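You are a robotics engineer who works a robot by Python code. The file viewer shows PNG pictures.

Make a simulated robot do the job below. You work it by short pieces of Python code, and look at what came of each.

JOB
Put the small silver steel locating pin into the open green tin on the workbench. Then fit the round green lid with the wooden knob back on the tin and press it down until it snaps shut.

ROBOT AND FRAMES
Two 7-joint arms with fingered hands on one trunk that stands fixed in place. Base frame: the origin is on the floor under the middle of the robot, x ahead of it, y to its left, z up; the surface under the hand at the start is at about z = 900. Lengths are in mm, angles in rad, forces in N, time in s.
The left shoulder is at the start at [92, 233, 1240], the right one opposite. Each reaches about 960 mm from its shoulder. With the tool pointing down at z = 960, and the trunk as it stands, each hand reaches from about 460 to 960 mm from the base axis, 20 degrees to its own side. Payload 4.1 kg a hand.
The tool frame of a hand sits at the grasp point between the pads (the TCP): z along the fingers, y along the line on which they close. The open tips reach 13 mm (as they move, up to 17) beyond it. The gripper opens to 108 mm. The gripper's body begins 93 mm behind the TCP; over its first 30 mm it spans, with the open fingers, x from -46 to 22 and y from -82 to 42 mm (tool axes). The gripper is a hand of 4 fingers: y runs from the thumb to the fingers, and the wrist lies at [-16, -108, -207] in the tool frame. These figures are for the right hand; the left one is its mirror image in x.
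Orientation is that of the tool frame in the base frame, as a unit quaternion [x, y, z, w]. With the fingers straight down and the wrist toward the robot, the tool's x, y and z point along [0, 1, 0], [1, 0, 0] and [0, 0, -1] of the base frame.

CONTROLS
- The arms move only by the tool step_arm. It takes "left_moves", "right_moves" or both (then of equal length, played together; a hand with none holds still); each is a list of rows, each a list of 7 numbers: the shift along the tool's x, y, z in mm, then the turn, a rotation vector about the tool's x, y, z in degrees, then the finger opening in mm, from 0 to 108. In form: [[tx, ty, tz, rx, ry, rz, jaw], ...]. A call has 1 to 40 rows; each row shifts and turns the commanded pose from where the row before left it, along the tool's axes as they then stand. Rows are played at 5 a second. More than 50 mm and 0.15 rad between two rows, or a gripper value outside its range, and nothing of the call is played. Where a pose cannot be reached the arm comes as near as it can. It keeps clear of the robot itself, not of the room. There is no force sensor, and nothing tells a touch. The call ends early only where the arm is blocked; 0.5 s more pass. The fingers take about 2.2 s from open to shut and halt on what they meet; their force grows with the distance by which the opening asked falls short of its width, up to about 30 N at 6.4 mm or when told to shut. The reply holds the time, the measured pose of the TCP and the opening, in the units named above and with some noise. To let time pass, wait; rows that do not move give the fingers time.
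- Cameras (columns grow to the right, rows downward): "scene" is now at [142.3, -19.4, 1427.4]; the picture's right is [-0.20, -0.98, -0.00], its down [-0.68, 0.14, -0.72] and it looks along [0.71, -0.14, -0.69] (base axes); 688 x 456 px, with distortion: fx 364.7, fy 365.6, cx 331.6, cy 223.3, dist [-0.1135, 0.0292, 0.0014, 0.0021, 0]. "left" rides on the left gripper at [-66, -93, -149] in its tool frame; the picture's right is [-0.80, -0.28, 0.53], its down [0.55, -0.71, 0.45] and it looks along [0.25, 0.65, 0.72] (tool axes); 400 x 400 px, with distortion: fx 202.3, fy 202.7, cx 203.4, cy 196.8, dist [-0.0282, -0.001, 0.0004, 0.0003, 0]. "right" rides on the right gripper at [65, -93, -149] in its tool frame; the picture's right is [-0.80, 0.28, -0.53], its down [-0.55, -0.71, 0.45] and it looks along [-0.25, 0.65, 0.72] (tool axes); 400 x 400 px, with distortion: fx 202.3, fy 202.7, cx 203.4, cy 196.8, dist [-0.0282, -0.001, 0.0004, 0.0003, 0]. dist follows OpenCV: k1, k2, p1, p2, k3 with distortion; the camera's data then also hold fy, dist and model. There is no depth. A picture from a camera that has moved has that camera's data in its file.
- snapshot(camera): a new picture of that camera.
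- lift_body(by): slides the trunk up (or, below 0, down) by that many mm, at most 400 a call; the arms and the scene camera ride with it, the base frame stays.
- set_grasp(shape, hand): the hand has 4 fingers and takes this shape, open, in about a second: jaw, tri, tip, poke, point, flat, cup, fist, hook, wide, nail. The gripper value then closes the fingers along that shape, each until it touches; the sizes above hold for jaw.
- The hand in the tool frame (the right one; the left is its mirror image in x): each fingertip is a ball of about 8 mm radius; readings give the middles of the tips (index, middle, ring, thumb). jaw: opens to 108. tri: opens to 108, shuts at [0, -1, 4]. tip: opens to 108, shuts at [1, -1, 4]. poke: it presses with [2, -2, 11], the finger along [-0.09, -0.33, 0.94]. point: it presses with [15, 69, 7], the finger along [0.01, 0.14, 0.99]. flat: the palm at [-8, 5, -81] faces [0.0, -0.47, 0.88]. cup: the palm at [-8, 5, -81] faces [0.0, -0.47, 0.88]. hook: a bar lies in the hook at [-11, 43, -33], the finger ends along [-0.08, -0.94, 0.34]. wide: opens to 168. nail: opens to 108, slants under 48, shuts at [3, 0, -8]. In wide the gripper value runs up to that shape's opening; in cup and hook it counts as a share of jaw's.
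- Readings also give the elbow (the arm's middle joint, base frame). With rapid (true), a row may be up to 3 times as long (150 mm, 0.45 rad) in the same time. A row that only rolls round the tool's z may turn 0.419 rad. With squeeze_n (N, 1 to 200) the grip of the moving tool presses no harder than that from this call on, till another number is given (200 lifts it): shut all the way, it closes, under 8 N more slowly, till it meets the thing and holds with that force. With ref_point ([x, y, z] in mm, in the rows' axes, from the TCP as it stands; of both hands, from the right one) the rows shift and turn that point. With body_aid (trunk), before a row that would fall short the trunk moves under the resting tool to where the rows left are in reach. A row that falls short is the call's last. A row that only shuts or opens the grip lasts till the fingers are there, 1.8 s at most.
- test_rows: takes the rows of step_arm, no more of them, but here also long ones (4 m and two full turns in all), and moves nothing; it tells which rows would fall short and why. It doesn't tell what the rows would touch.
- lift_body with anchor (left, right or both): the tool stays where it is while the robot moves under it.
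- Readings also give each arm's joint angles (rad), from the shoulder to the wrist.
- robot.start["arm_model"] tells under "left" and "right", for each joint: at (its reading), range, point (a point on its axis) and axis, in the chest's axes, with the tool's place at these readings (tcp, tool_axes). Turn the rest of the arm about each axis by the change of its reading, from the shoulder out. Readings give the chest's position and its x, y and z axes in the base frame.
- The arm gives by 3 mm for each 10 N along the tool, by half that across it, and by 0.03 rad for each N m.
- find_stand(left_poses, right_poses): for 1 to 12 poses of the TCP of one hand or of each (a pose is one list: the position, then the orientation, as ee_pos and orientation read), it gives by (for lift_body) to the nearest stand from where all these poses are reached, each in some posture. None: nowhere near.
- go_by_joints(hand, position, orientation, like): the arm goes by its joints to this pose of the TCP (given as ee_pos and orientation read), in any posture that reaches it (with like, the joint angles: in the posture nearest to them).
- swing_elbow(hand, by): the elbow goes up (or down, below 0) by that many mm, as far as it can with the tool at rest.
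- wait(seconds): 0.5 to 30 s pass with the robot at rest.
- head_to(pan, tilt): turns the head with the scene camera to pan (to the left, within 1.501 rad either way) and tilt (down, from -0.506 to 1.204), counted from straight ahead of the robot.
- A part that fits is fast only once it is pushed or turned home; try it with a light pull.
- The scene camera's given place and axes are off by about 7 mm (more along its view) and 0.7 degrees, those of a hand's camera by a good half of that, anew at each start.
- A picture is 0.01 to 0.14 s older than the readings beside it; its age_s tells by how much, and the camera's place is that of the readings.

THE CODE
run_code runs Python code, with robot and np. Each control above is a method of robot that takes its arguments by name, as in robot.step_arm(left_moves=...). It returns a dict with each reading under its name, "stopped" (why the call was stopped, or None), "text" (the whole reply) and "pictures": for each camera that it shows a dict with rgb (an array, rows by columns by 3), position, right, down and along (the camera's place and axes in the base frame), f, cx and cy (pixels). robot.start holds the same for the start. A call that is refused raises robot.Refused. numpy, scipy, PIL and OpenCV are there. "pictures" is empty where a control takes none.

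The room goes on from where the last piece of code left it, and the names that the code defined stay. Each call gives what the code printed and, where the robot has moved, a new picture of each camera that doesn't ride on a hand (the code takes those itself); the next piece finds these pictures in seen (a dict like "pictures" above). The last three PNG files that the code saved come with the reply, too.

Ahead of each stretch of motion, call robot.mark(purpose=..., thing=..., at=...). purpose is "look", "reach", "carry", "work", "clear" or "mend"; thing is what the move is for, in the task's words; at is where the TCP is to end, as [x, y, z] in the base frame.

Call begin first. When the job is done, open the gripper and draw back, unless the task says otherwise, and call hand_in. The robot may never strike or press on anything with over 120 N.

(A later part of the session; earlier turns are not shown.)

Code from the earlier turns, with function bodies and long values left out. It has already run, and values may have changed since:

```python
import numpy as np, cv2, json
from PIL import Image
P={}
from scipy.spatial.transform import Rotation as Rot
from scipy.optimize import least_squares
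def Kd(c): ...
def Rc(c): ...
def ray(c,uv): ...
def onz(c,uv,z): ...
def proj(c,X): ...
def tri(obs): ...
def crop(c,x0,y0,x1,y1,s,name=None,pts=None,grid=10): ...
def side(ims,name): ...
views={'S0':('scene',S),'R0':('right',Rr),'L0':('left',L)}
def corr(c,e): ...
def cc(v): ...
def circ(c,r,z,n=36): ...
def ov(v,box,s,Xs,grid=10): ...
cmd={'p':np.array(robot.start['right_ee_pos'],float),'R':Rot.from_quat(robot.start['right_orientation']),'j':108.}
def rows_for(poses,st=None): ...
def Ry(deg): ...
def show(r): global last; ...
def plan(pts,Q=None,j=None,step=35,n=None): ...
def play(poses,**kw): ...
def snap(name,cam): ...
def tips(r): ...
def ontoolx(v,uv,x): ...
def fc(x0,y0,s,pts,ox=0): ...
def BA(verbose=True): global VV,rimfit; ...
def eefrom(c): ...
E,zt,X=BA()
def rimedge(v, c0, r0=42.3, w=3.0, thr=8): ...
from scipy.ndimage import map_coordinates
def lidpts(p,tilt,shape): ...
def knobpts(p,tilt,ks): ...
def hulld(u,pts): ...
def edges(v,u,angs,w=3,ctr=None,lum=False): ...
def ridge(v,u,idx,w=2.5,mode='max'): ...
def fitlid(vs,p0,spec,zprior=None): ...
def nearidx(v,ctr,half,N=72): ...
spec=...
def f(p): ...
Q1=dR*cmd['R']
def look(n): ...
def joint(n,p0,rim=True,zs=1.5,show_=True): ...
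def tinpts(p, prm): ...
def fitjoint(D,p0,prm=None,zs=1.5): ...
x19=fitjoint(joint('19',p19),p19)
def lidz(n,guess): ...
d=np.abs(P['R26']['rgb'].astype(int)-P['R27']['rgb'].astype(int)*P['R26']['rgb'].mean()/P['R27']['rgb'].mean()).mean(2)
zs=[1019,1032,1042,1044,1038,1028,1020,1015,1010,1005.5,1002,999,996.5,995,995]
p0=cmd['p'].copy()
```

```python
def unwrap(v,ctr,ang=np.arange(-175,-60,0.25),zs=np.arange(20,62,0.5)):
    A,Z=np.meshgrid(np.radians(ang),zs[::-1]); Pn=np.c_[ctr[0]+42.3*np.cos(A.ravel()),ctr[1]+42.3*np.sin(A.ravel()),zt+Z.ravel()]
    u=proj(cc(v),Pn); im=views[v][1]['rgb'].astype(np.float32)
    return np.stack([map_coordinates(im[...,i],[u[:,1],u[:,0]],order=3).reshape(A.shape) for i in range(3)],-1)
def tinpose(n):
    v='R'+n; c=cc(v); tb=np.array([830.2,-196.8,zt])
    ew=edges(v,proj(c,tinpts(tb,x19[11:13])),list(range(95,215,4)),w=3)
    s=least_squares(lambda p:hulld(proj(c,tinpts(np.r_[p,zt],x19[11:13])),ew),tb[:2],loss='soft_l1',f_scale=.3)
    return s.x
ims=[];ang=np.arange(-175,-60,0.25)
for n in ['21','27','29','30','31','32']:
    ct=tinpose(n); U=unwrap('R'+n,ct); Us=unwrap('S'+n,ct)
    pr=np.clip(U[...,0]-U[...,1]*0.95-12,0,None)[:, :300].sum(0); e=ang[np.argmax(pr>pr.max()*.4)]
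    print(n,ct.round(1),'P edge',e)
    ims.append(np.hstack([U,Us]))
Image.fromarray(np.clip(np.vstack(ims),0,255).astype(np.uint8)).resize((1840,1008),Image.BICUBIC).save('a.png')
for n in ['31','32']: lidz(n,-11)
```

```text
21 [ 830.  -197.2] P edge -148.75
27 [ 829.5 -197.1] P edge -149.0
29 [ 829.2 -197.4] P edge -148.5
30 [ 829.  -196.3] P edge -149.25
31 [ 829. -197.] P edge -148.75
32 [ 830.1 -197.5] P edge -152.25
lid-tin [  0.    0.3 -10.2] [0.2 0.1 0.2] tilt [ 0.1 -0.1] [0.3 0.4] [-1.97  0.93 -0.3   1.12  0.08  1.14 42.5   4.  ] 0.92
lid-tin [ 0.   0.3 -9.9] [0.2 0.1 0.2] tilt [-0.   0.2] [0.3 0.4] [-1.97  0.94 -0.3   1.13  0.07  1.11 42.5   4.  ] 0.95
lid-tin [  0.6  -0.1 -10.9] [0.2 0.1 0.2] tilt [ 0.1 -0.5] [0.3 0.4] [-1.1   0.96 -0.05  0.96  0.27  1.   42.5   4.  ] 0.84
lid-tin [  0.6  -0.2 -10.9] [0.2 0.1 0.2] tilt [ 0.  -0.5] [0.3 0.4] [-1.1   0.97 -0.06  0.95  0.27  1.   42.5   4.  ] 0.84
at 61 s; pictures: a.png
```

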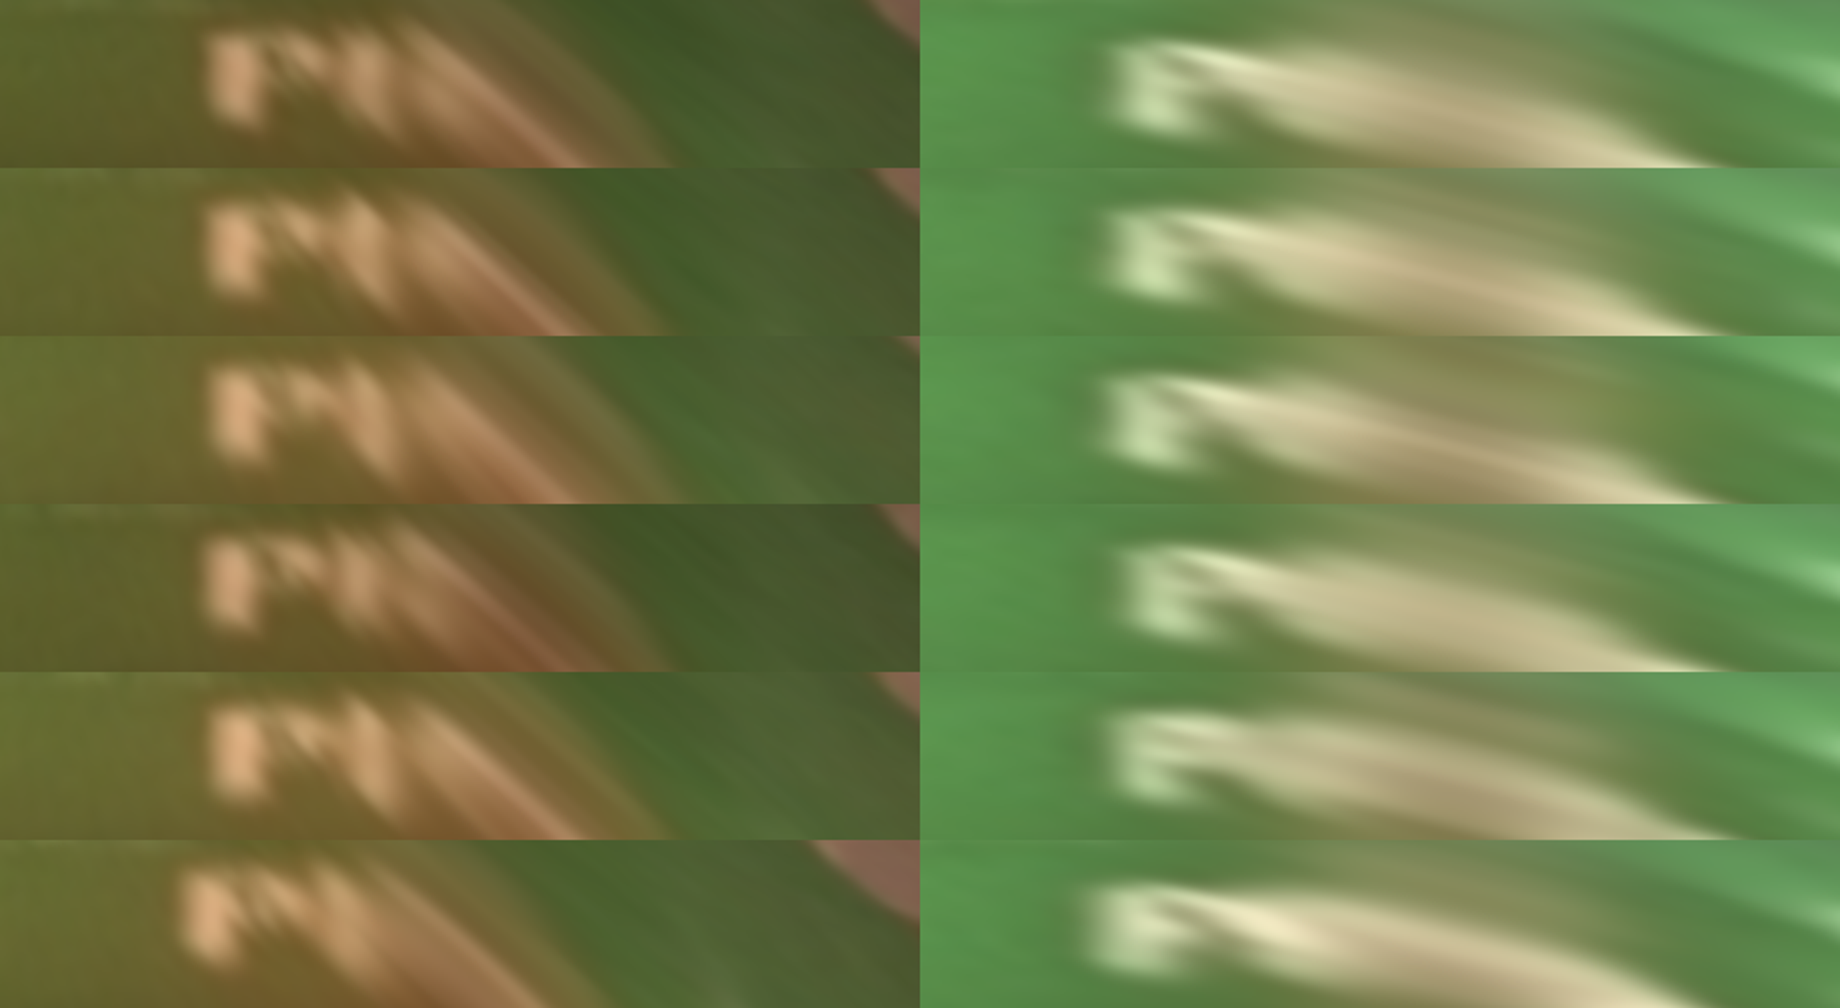

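```python
p0=cmd['p']+[0,0,0.9]
r=play([(p0,Rot.from_euler('z',-a,degrees=True)*Q1,11) for a in (8.5,11,13,14)])
look('33')
ims=[]
for n in ['31','32','33']:
    ct=tinpose(n); U=unwrap('R'+n,ct); Us=unwrap('S'+n,ct)
    pr=np.clip(U[...,0]-U[...,1]*0.95-12,0,None)[:, :300].sum(0); e=ang[np.argmax(pr>pr.max()*.4)]
    print(n,ct.round(1),'P edge',e)
    ims.append(np.hstack([U,Us]))
Image.fromarray(np.clip(np.vstack(ims),0,255).astype(np.uint8)).resize((1840,504),Image.BICUBIC).save('c.png')
lidz('33',-11)
side([crop(P[n],105,185,245,325,6) for n in ['R32','R33']],'a.png')
side([crop(P[n],315,115,380,195,11) for n in ['S32','S33']],'b.png')
```

```text
{'stopped': None, 'clock': 61.9, 'right_ee_pos': [830.3, -197.3, 1004.5], 'right_orientation': [0.493, 0.87, -0.013, -0.014], 'right_grip_width': 15.0, 'right_fingertips': [[9.8, 11.9, 4.5], [-9.8, 13.9, 3.1], [-26.9, -4.7, -70.1], [0.3, -15.7, 3.5]], 'right_joint angles': [1.187, 0.7, -0.834, 1.241, 1.19, -1.168, 0.14], 'right_elbow': [433.6, -391.7, 1155.7], 'chest position': [6.7, -0.5, 1216.6]}
err [-2.1  0.3  1.8] [-0.19  0.09 -0.07]
31 [ 829. -197.] P edge -148.75
32 [ 830.1 -197.5] P edge -152.25
33 [ 829.  -197.2] P edge -154.75
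lid-tin [  0.3  -0.4 -10.7] [0.2 0.2 0.2] tilt [-0.1 -0.2] [0.3 0.4] [-1.74  1.33  0.22  1.08  0.41  1.04 42.5   4.  ] 0.68
lid-tin [  0.3  -0.3 -10.6] [0.2 0.2 0.2] tilt [-0.1 -0.1] [0.3 0.4] [-1.73  1.32  0.23  1.09  0.41  1.04 42.5   4.  ] 0.69
at 62 s; pictures: scene, c.png, a.png, b.png
```

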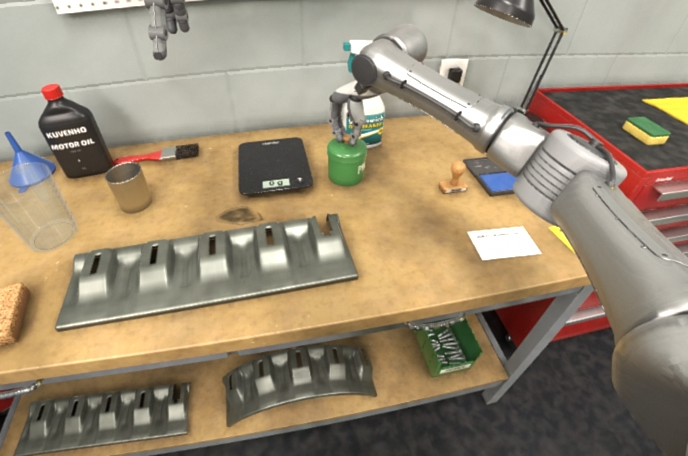

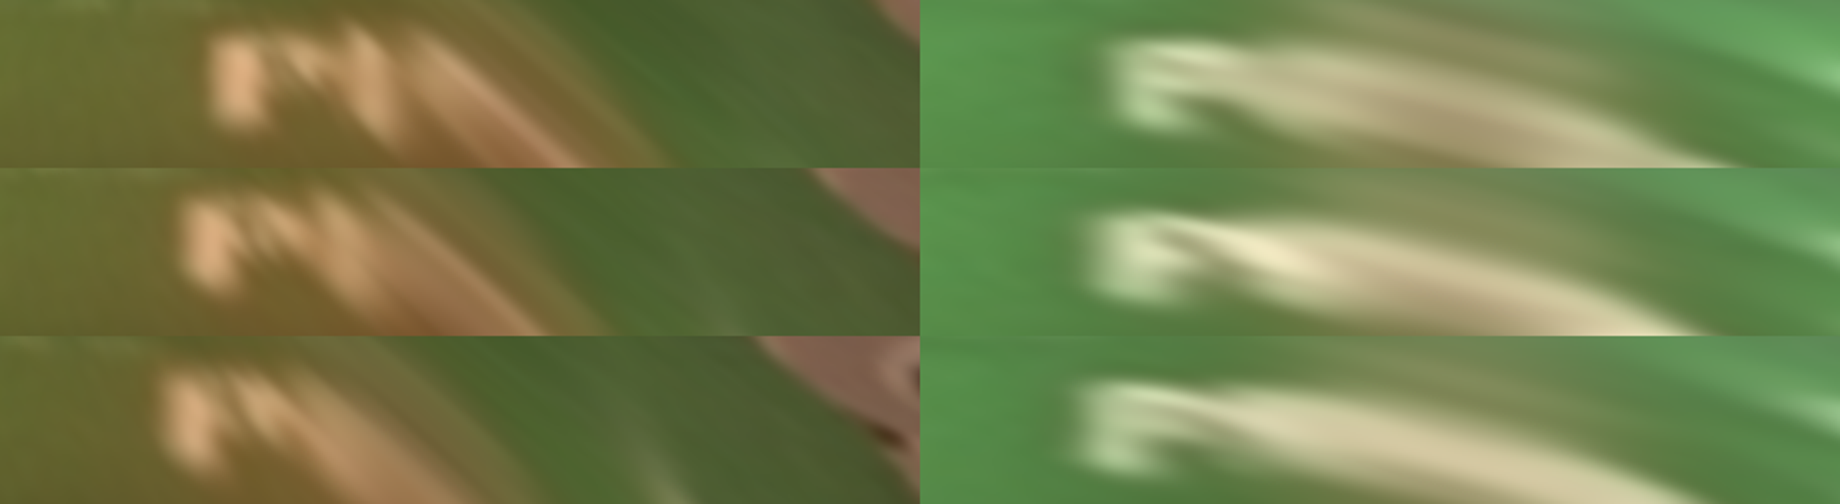

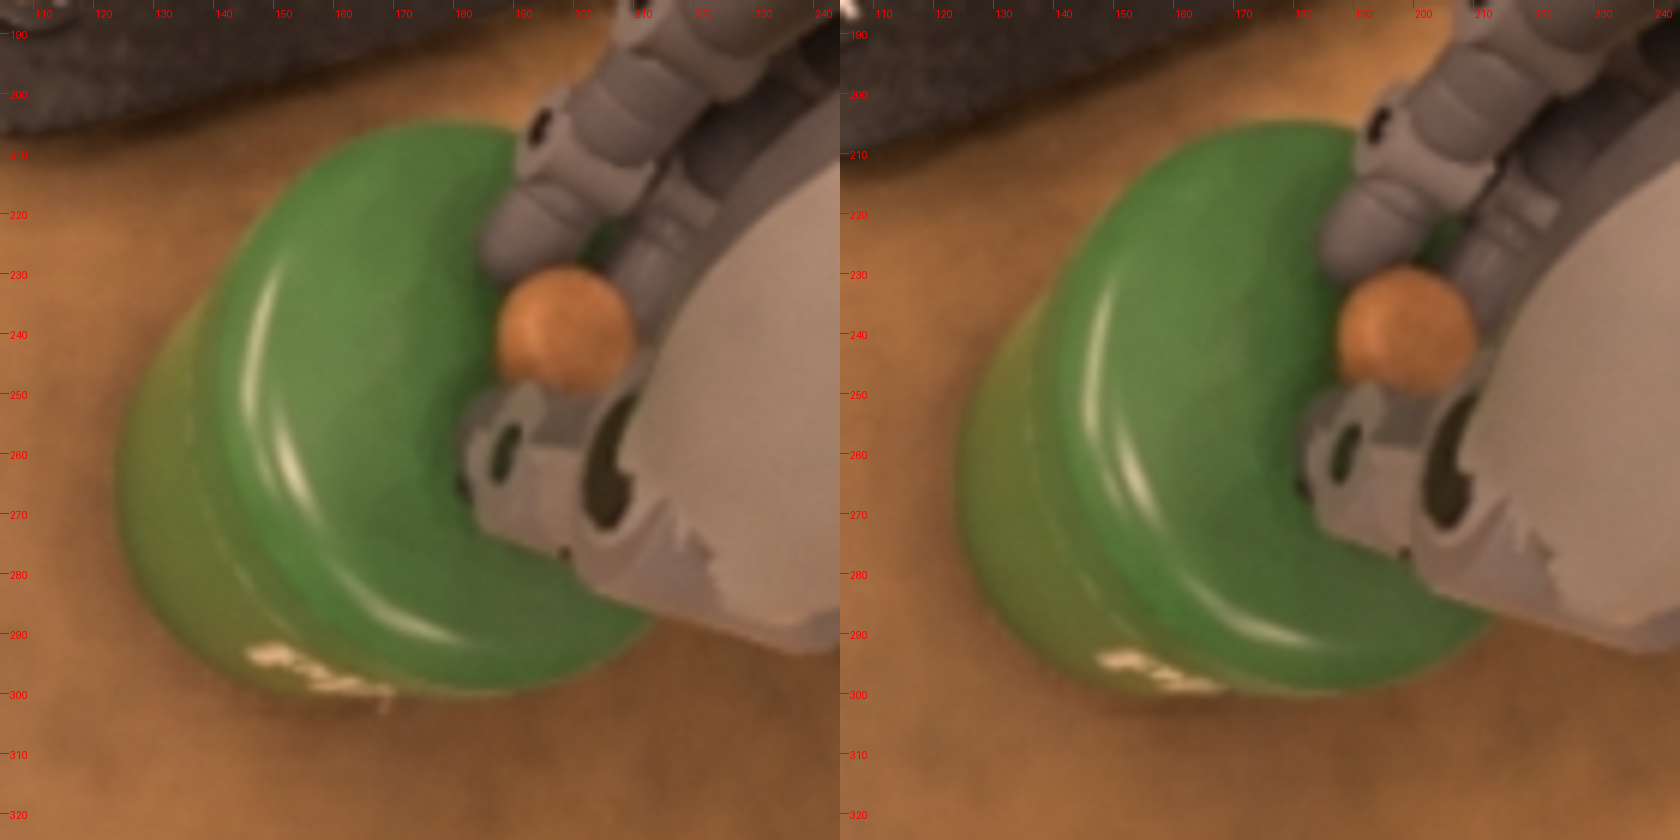

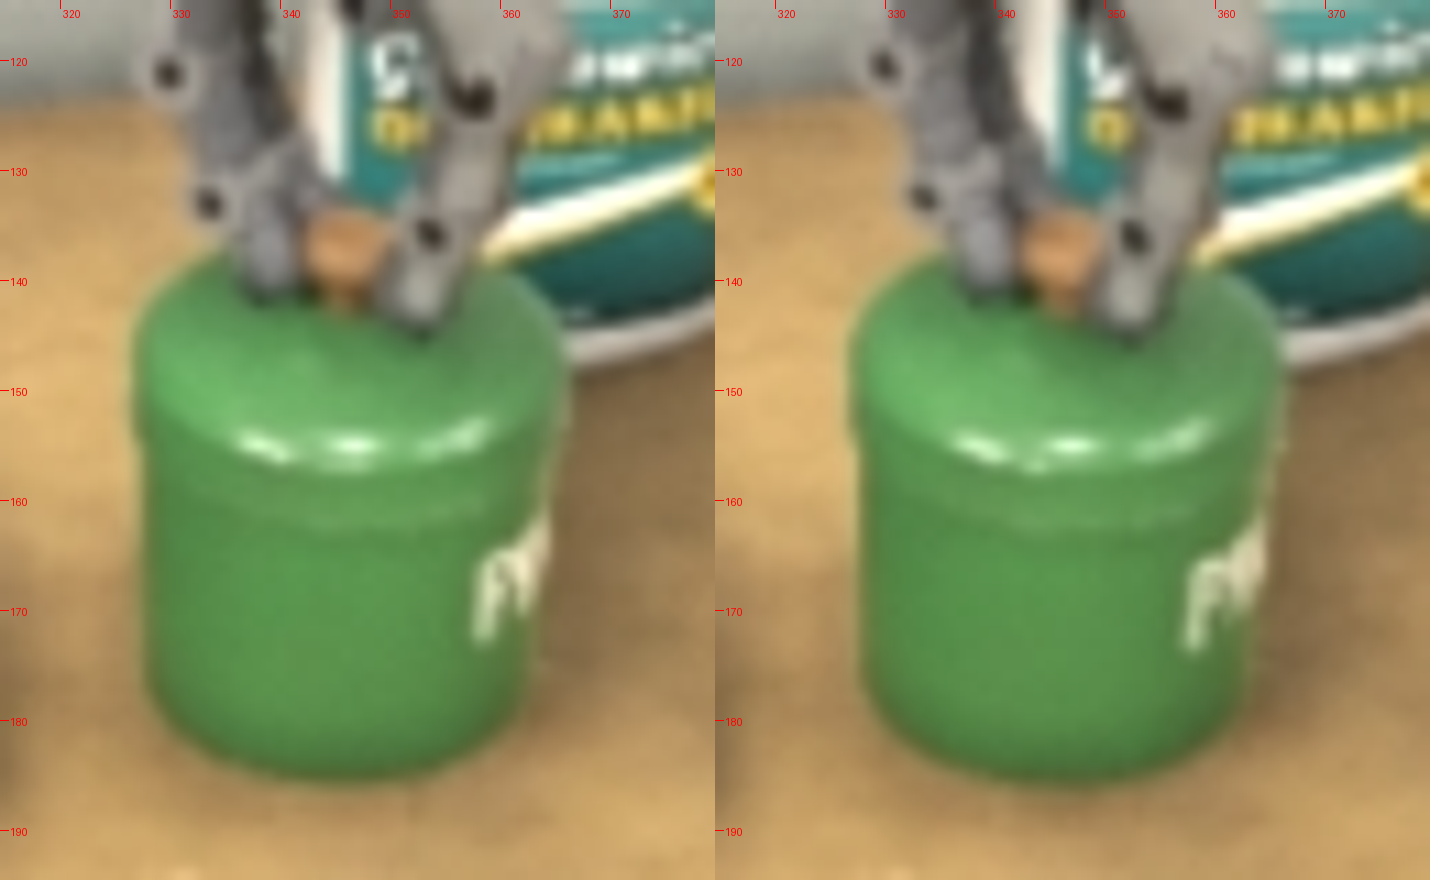

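```python
robot.mark(purpose='work',thing='round green lid with the wooden knob',at=[830,-197,1010])
p0=cmd['p'].copy(); Q2=cmd['R']
r=play([(p0+[0,0,d],Q2,11) for d in (1,2.2,3.6,5.2)])
look('34')
lidz('34',-6.5)
side([crop(P[n],105,185,245,325,6) for n in ['R33','R34']],'a.png')
side([crop(P[n],315,115,380,195,11) for n in ['S33','S34']],'b.png')
```

```text
{'stopped': None, 'clock': 63.0, 'right_ee_pos': [829.3, -196.1, 1010.1], 'right_orientation': [0.492, 0.87, -0.013, -0.015], 'right_grip_width': 14.4, 'right_fingertips': [[8.9, 12.2, 4.5], [-9.8, 13.9, 3.1], [-26.9, -4.7, -70.1], [0.3, -15.7, 3.5]], 'right_joint angles': [1.194, 0.702, -0.833, 1.243, 1.194, -1.175, 0.141], 'right_elbow': [433.2, -388.8, 1160.2], 'chest position': [6.8, -0.5, 1216.6]}
err [-3.1  1.5  2.2] [-0.13  0.19  0.02]
lid-tin [-0.2 -0.7 -5.7] [0.2 0.2 0.3] tilt [-0.6 -0.3] [0.3 0.4] [-1.82  1.04  0.1   1.01  0.43  1.04 42.5   4.  ] 1.03
lid-tin [-0.2 -0.7 -5.3] [0.2 0.2 0.3] tilt [-0.6 -0.1] [0.3 0.4] [-1.8   1.04  0.09  1.05  0.44  1.05 42.5   4.  ] 1.05
at 63 s; pictures: scene, a.png, b.png
```

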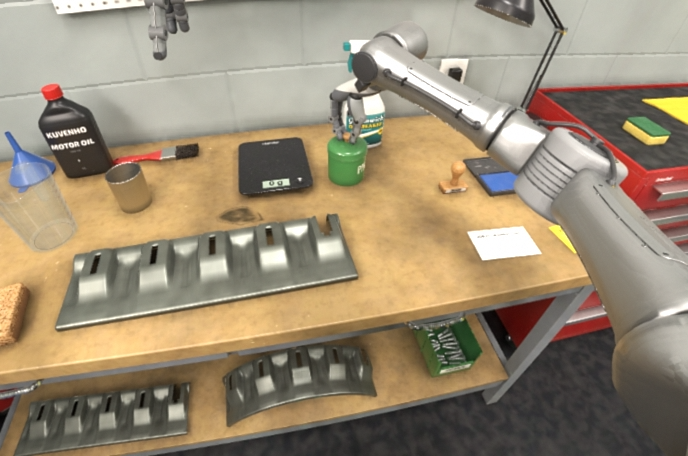

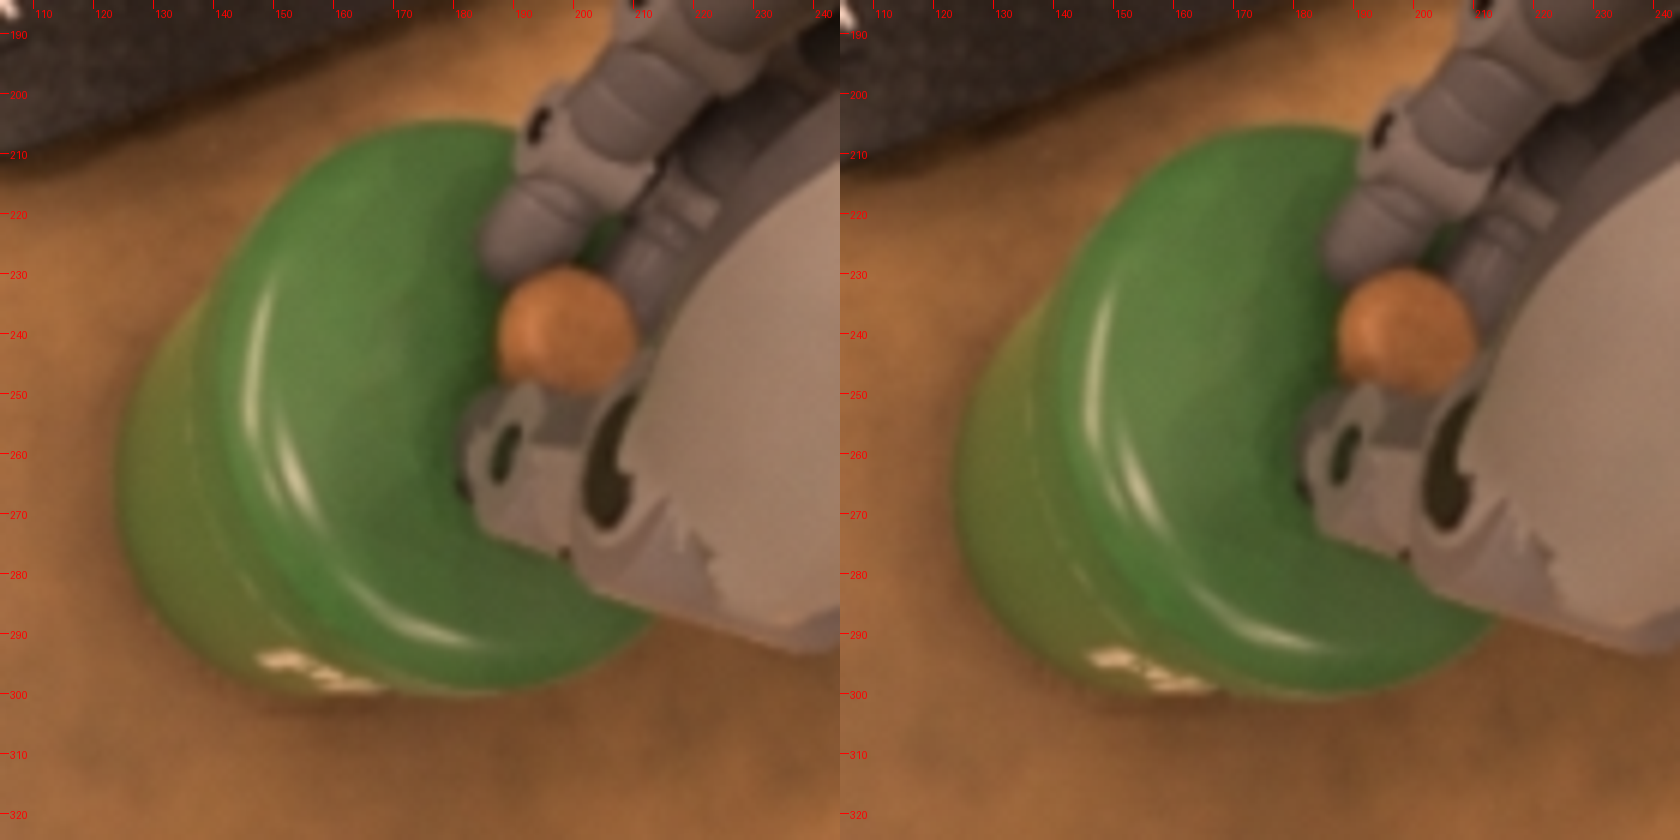

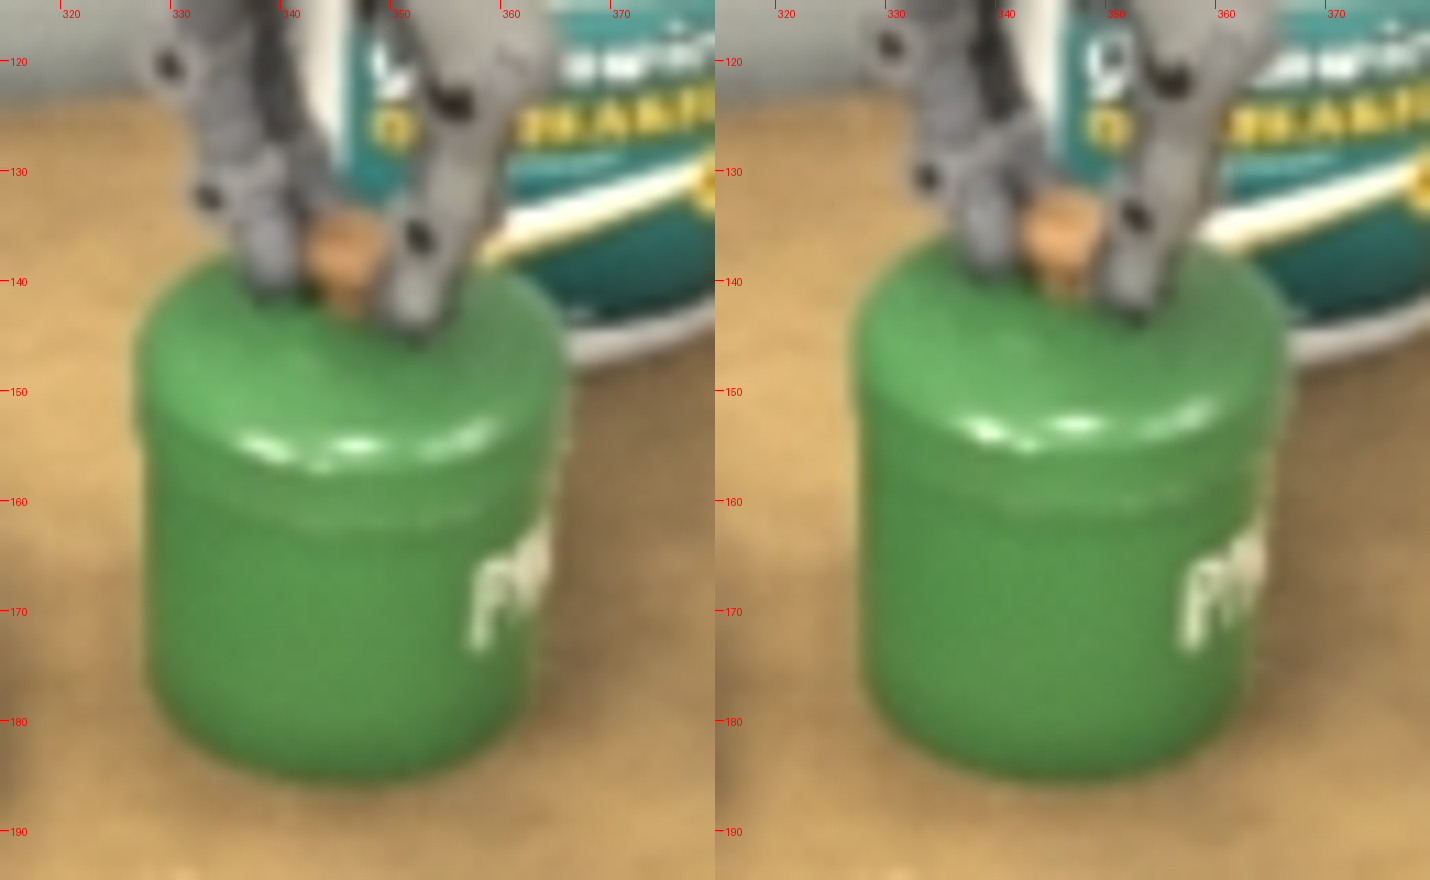

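```python
robot.mark(purpose='mend',thing='round green lid with the wooden knob',at=[830,-197,1005])
p0=cmd['p']+[0.2,0.6,0]
zs=[1016,1030,1042,1044,1038,1028,1020,1015,1010,1005.5,1002,998,994,991,990,990]
r=play([(np.array([p0[0],p0[1],z]),Q2,11) for z in zs])
look('35')
xx,D=lidz('35',-11)
side([crop(P[n],105,185,245,325,6) for n in ['R33','R35']],'a.png')
side([crop(P[n],315,115,380,195,11) for n in ['S33','S35']],'b.png')
```

```text
{'stopped': None, 'clock': 66.7, 'right_ee_pos': [830.8, -195.9, 1004.8], 'right_orientation': [0.494, 0.87, -0.009, -0.011], 'right_grip_width': 16.1, 'right_fingertips': [[9.7, 11.0, 2.9], [-9.3, 13.3, 3.0], [-27.0, -4.1, -71.6], [-0.3, -17.5, 3.6]], 'right_joint angles': [1.187, 0.693, -0.841, 1.225, 1.189, -1.148, 0.134], 'right_elbow': [435.6, -387.0, 1156.3], 'chest position': [4.9, 0.5, 1218.0]}
err [-1.8  1.1 14.8] [ 0.04 -0.43 -0.18]
lid-tin [  0.4  -0.4 -10.8] [0.2 0.2 0.3] tilt [ 0.1 -0.5] [0.3 0.4] [-1.6   1.56 -0.29  1.42  0.43  0.94 42.5   4.  ] 1.15
lid-tin [  0.5  -0.4 -10.7] [0.2 0.2 0.3] tilt [ 0.  -0.5] [0.3 0.4] [-1.6   1.54 -0.27  1.42  0.44  0.94 42.5   4.  ] 1.14
at 67 s; pictures: scene, a.png, b.png
```

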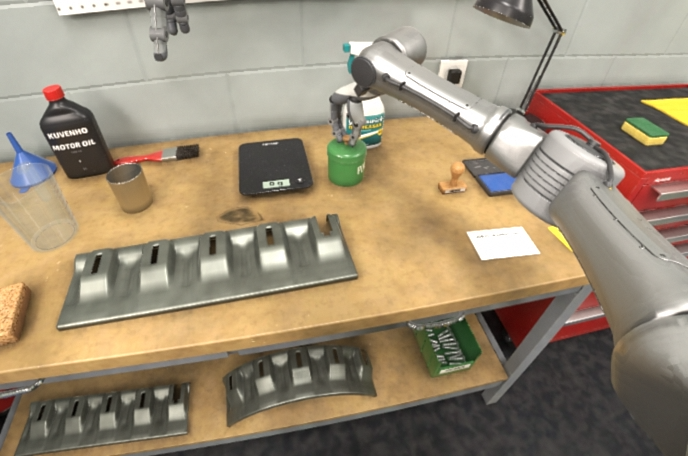

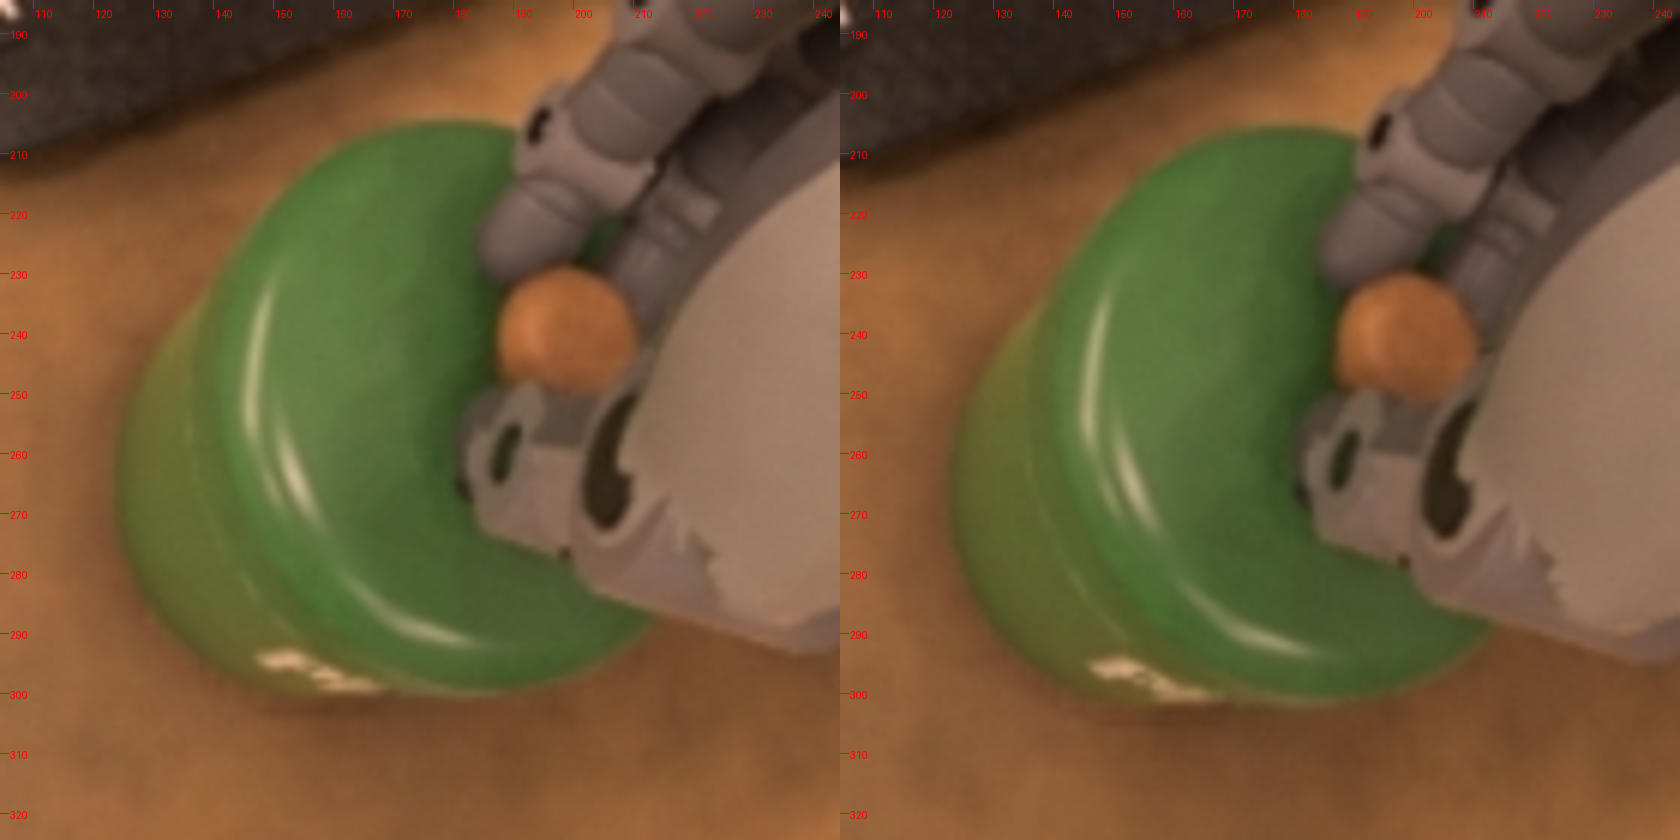

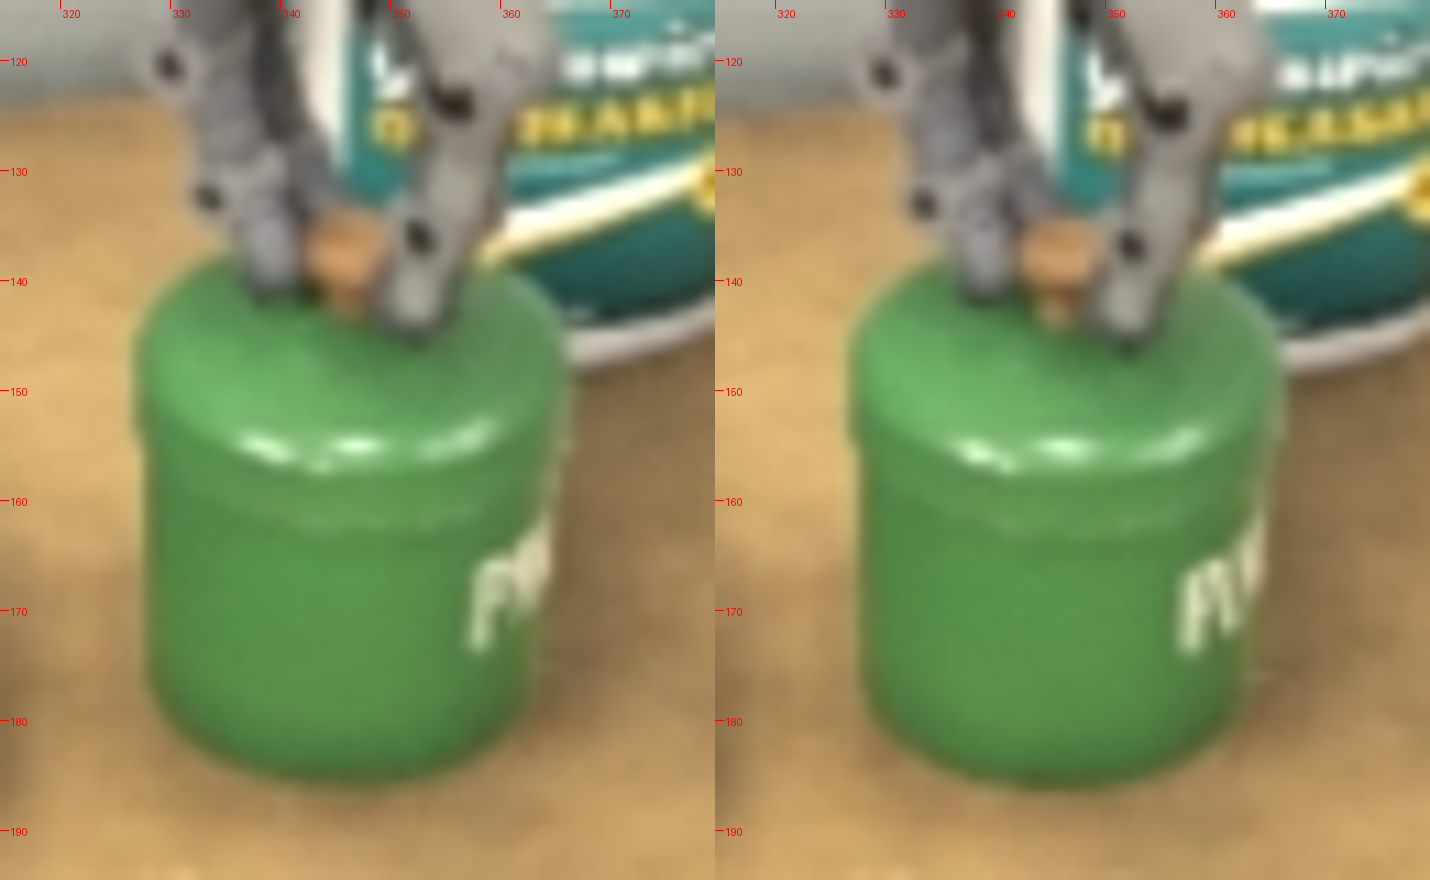

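```python
robot.mark(purpose='clear',thing='round green lid with the wooden knob',at=[830,-196,1052])
p0=cmd['p'].copy()
Z=lambda z:np.array([p0[0],p0[1],z])
r=play([(Z(996),Q2,11),(Z(1001.6),Q2,11),(Z(1001.6),Q2,40),(Z(1008),Q2,40),(Z(1024),Q2,40),(Z(1042),Q2,40),(Z(1050),Q2,40)])
look('36')
robot.mark(purpose='reach',thing='round green lid with the wooden knob',at=[830,-196,1027])
r=robot.set_grasp(shape='poke',hand='right'); show(r)
look('37')
spec_old=dict(spec)
spec={'R':(list(range(50,90,5))+list(range(215,300,5)),[],list(range(-200,20,15))),'L':(list(range(-100,15,6))+list(range(165,212,6)),[],list(range(0,360,20))),'S':(list(range(-15,15,6))+list(range(170,260,6)),[],list(range(0,181,20)))}
xx,D=lidz('36',-11)
side([crop(P[n],105,185,245,325,6) for n in ['R36','R37']],'a.png')
side([crop(P[n],315,95,380,195,9) for n in ['S36','S37']],'b.png')
print(tips(r))
```

```text
{'stopped': None, 'clock': 69.6, 'right_ee_pos': [830.8, -196.7, 1052.9], 'right_orientation': [0.493, 0.87, -0.011, -0.014], 'right_grip_width': 40.8, 'right_fingertips': [[9.2, 26.9, 4.0], [-9.9, 27.8, 4.4], [-26.5, -7.9, -59.8], [-1.8, -28.3, 3.6]], 'right_joint angles': [1.248, 0.716, -0.813, 1.241, 1.222, -1.23, 0.145], 'right_elbow': [440.3, -389.9, 1182.3], 'chest position': [6.2, -0.7, 1218.6]}
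err [-1.8  0.3  2.9] [ 0.01 -0.02 -0.08]
{'stopped': None, 'clock': 71.2, 'right_ee_pos': [830.5, -196.7, 1053.0], 'right_orientation': [0.493, 0.87, -0.011, -0.014], 'right_grip_width': 0.3, 'right_fingertips': [[1.5, 6.6, 4.4], [-8.5, -4.4, -46.0], [-27.2, -8.4, -55.2], [6.7, -0.3, -40.8]], 'right_joint angles': [1.248, 0.716, -0.813, 1.241, 1.222, -1.23, 0.145], 'right_elbow': [440.3, -389.9, 1182.3], 'chest position': [6.0, -0.8, 1218.6]}
err [-2.1  0.3  3. ] [ 0.01 -0.02 -0.08]
lid-tin [  0.3  -0.2 -10.5] [0.2 0.2 0.3] tilt [ 0.1 -0.3] [0.3 0.3] [-1.15  1.2   0.51  1.51  0.44  1.11 42.5   4.  ] 0.91
lid-tin [  0.3  -0.2 -10.3] [0.2 0.2 0.3] tilt [ 0.1 -0.3] [0.3 0.3] [-1.15  1.21  0.51  1.51  0.44  1.11 42.5   4.  ] 0.91
[[ 835.233 -192.046 1048.406]
 [ 832.713 -206.007 1099.001]
 [ 839.213 -224.056 1108.074]
 [ 828.237 -190.889 1093.875]]
at 71 s; pictures: scene, a.png, b.png
```

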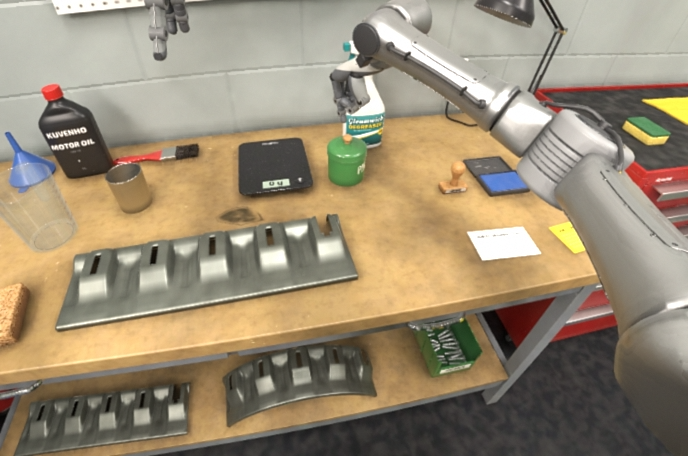

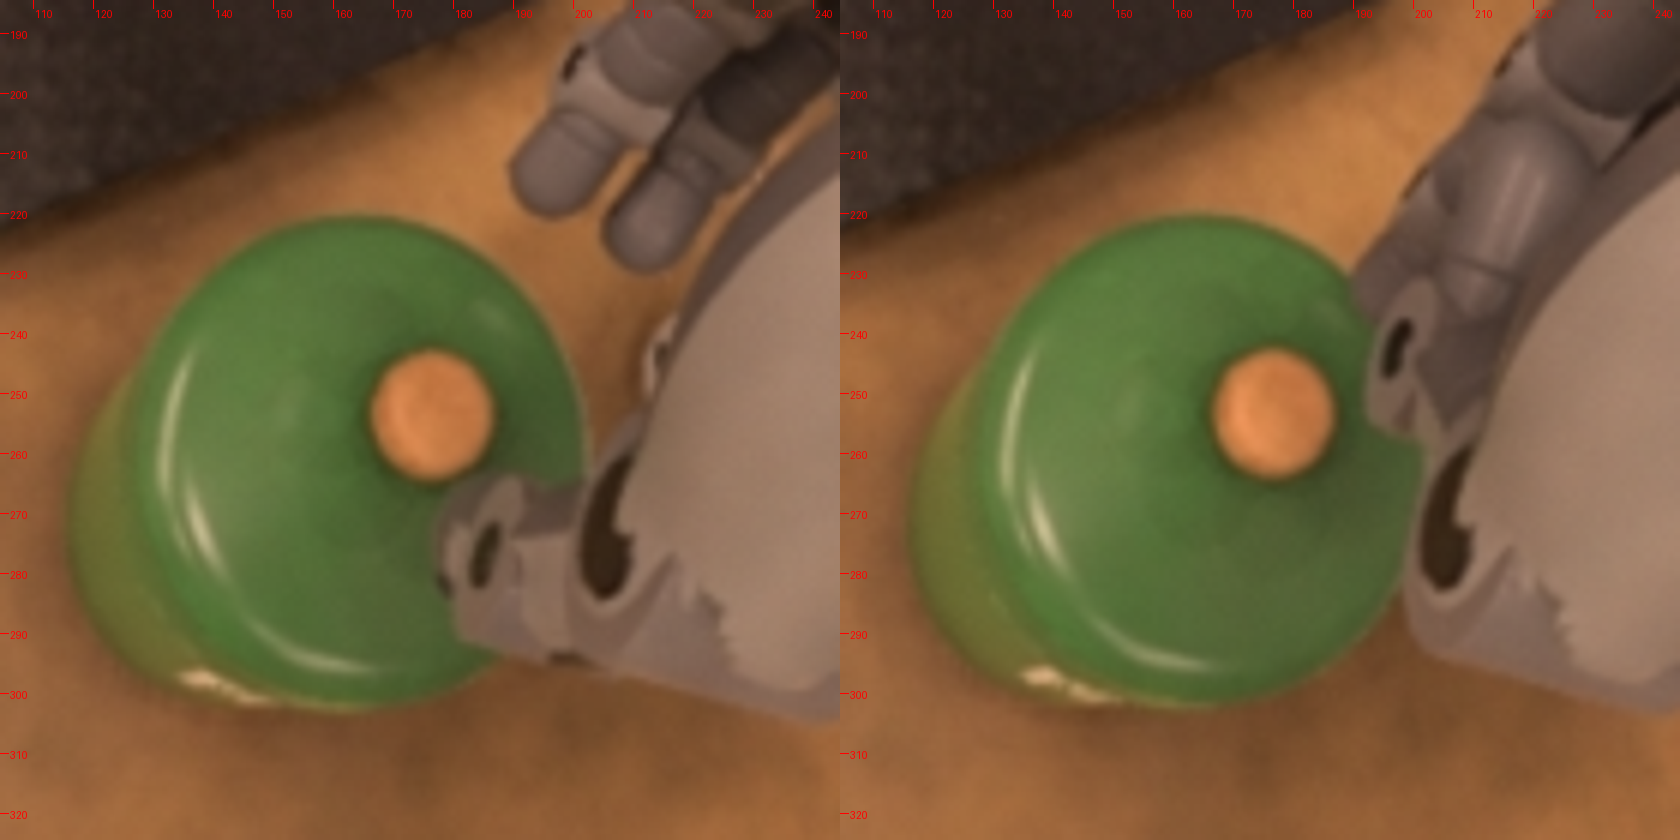

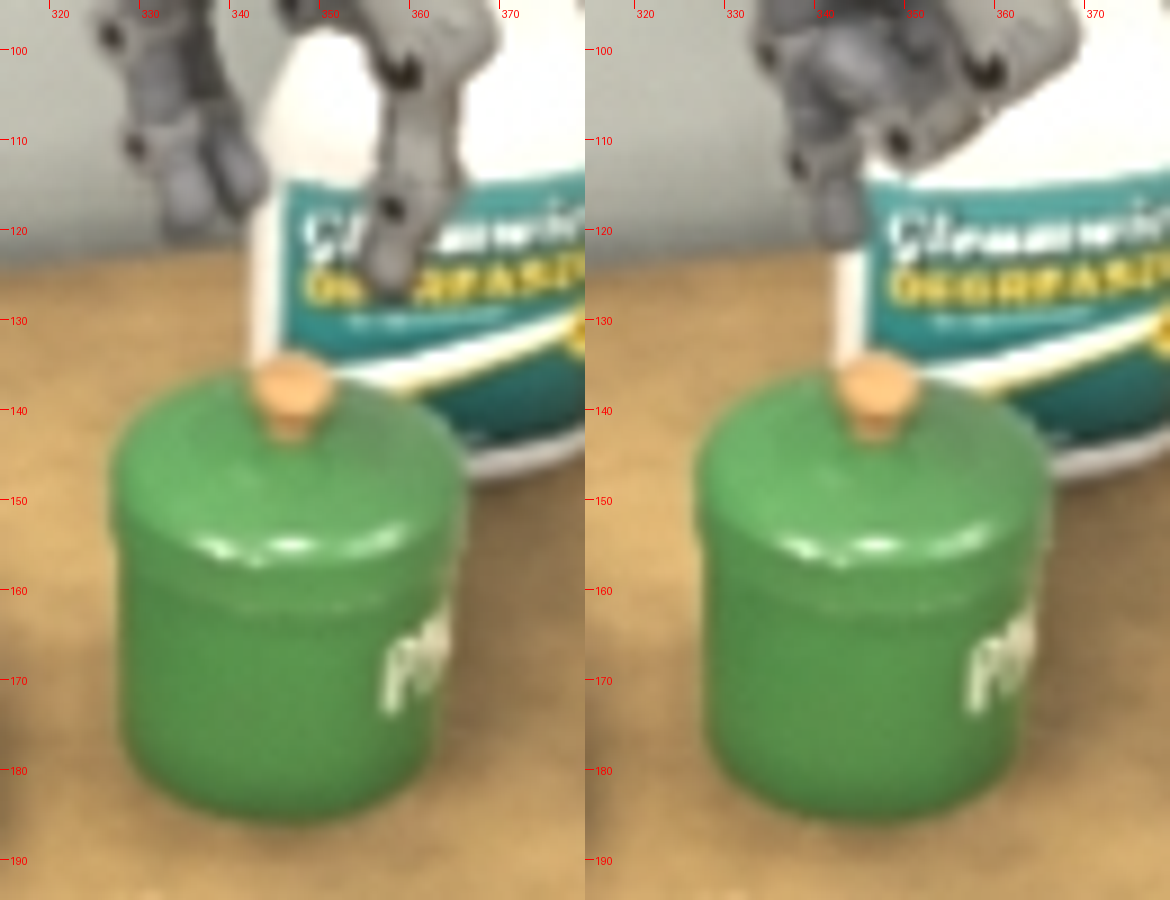

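```python
kn=onz(cc('R37'),(176.6,253.2),1007.0); print(kn)
kn2=np.array([(kn[0]+830.5)/2,(kn[1]-196.7)/2,1014.8]); print(kn2)
tip=np.array([2.0,3.5,4.0])   # between the reading and the given pressing point
q=kn2+[0,0,8+4]-Q2.apply(tip)-np.array([-2,0.6,2.6])
robot.mark(purpose='work',thing='round green lid with the wooden knob',at=[round(q[0]-2),round(q[1]),1026])
r=play(plan([q],j=40,n=3))
print(tips(r)[0]-kn2)
look('38')
side([crop(P['R38'],150,195,245,290,8),crop(P['S38'],325,105,370,160,14),crop(P['L38'],345,115,395,170,14)],'a.png')
```

```text
[ 830.17  -197.656 1007.   ]
[ 830.335 -197.178 1014.8  ]
{'stopped': None, 'clock': 72.2, 'right_ee_pos': [829.5, -198.6, 1029.4], 'right_orientation': [0.493, 0.87, -0.011, -0.015], 'right_grip_width': 0.3, 'right_fingertips': [[2.3, 1.2, 3.3], [-9.1, -3.8, -50.9], [-26.8, -7.7, -59.6], [5.8, -3.3, -44.5]], 'right_joint angles': [1.218, 0.721, -0.838, 1.251, 1.218, -1.189, 0.147], 'right_elbow': [436.3, -396.0, 1171.9], 'chest position': [6.3, -0.1, 1218.3]}
err [-1.   2.7  1.1] [ 0.06  0.08 -0.08]
[-1.109  1.154 11.297]
at 72 s; pictures: scene
```

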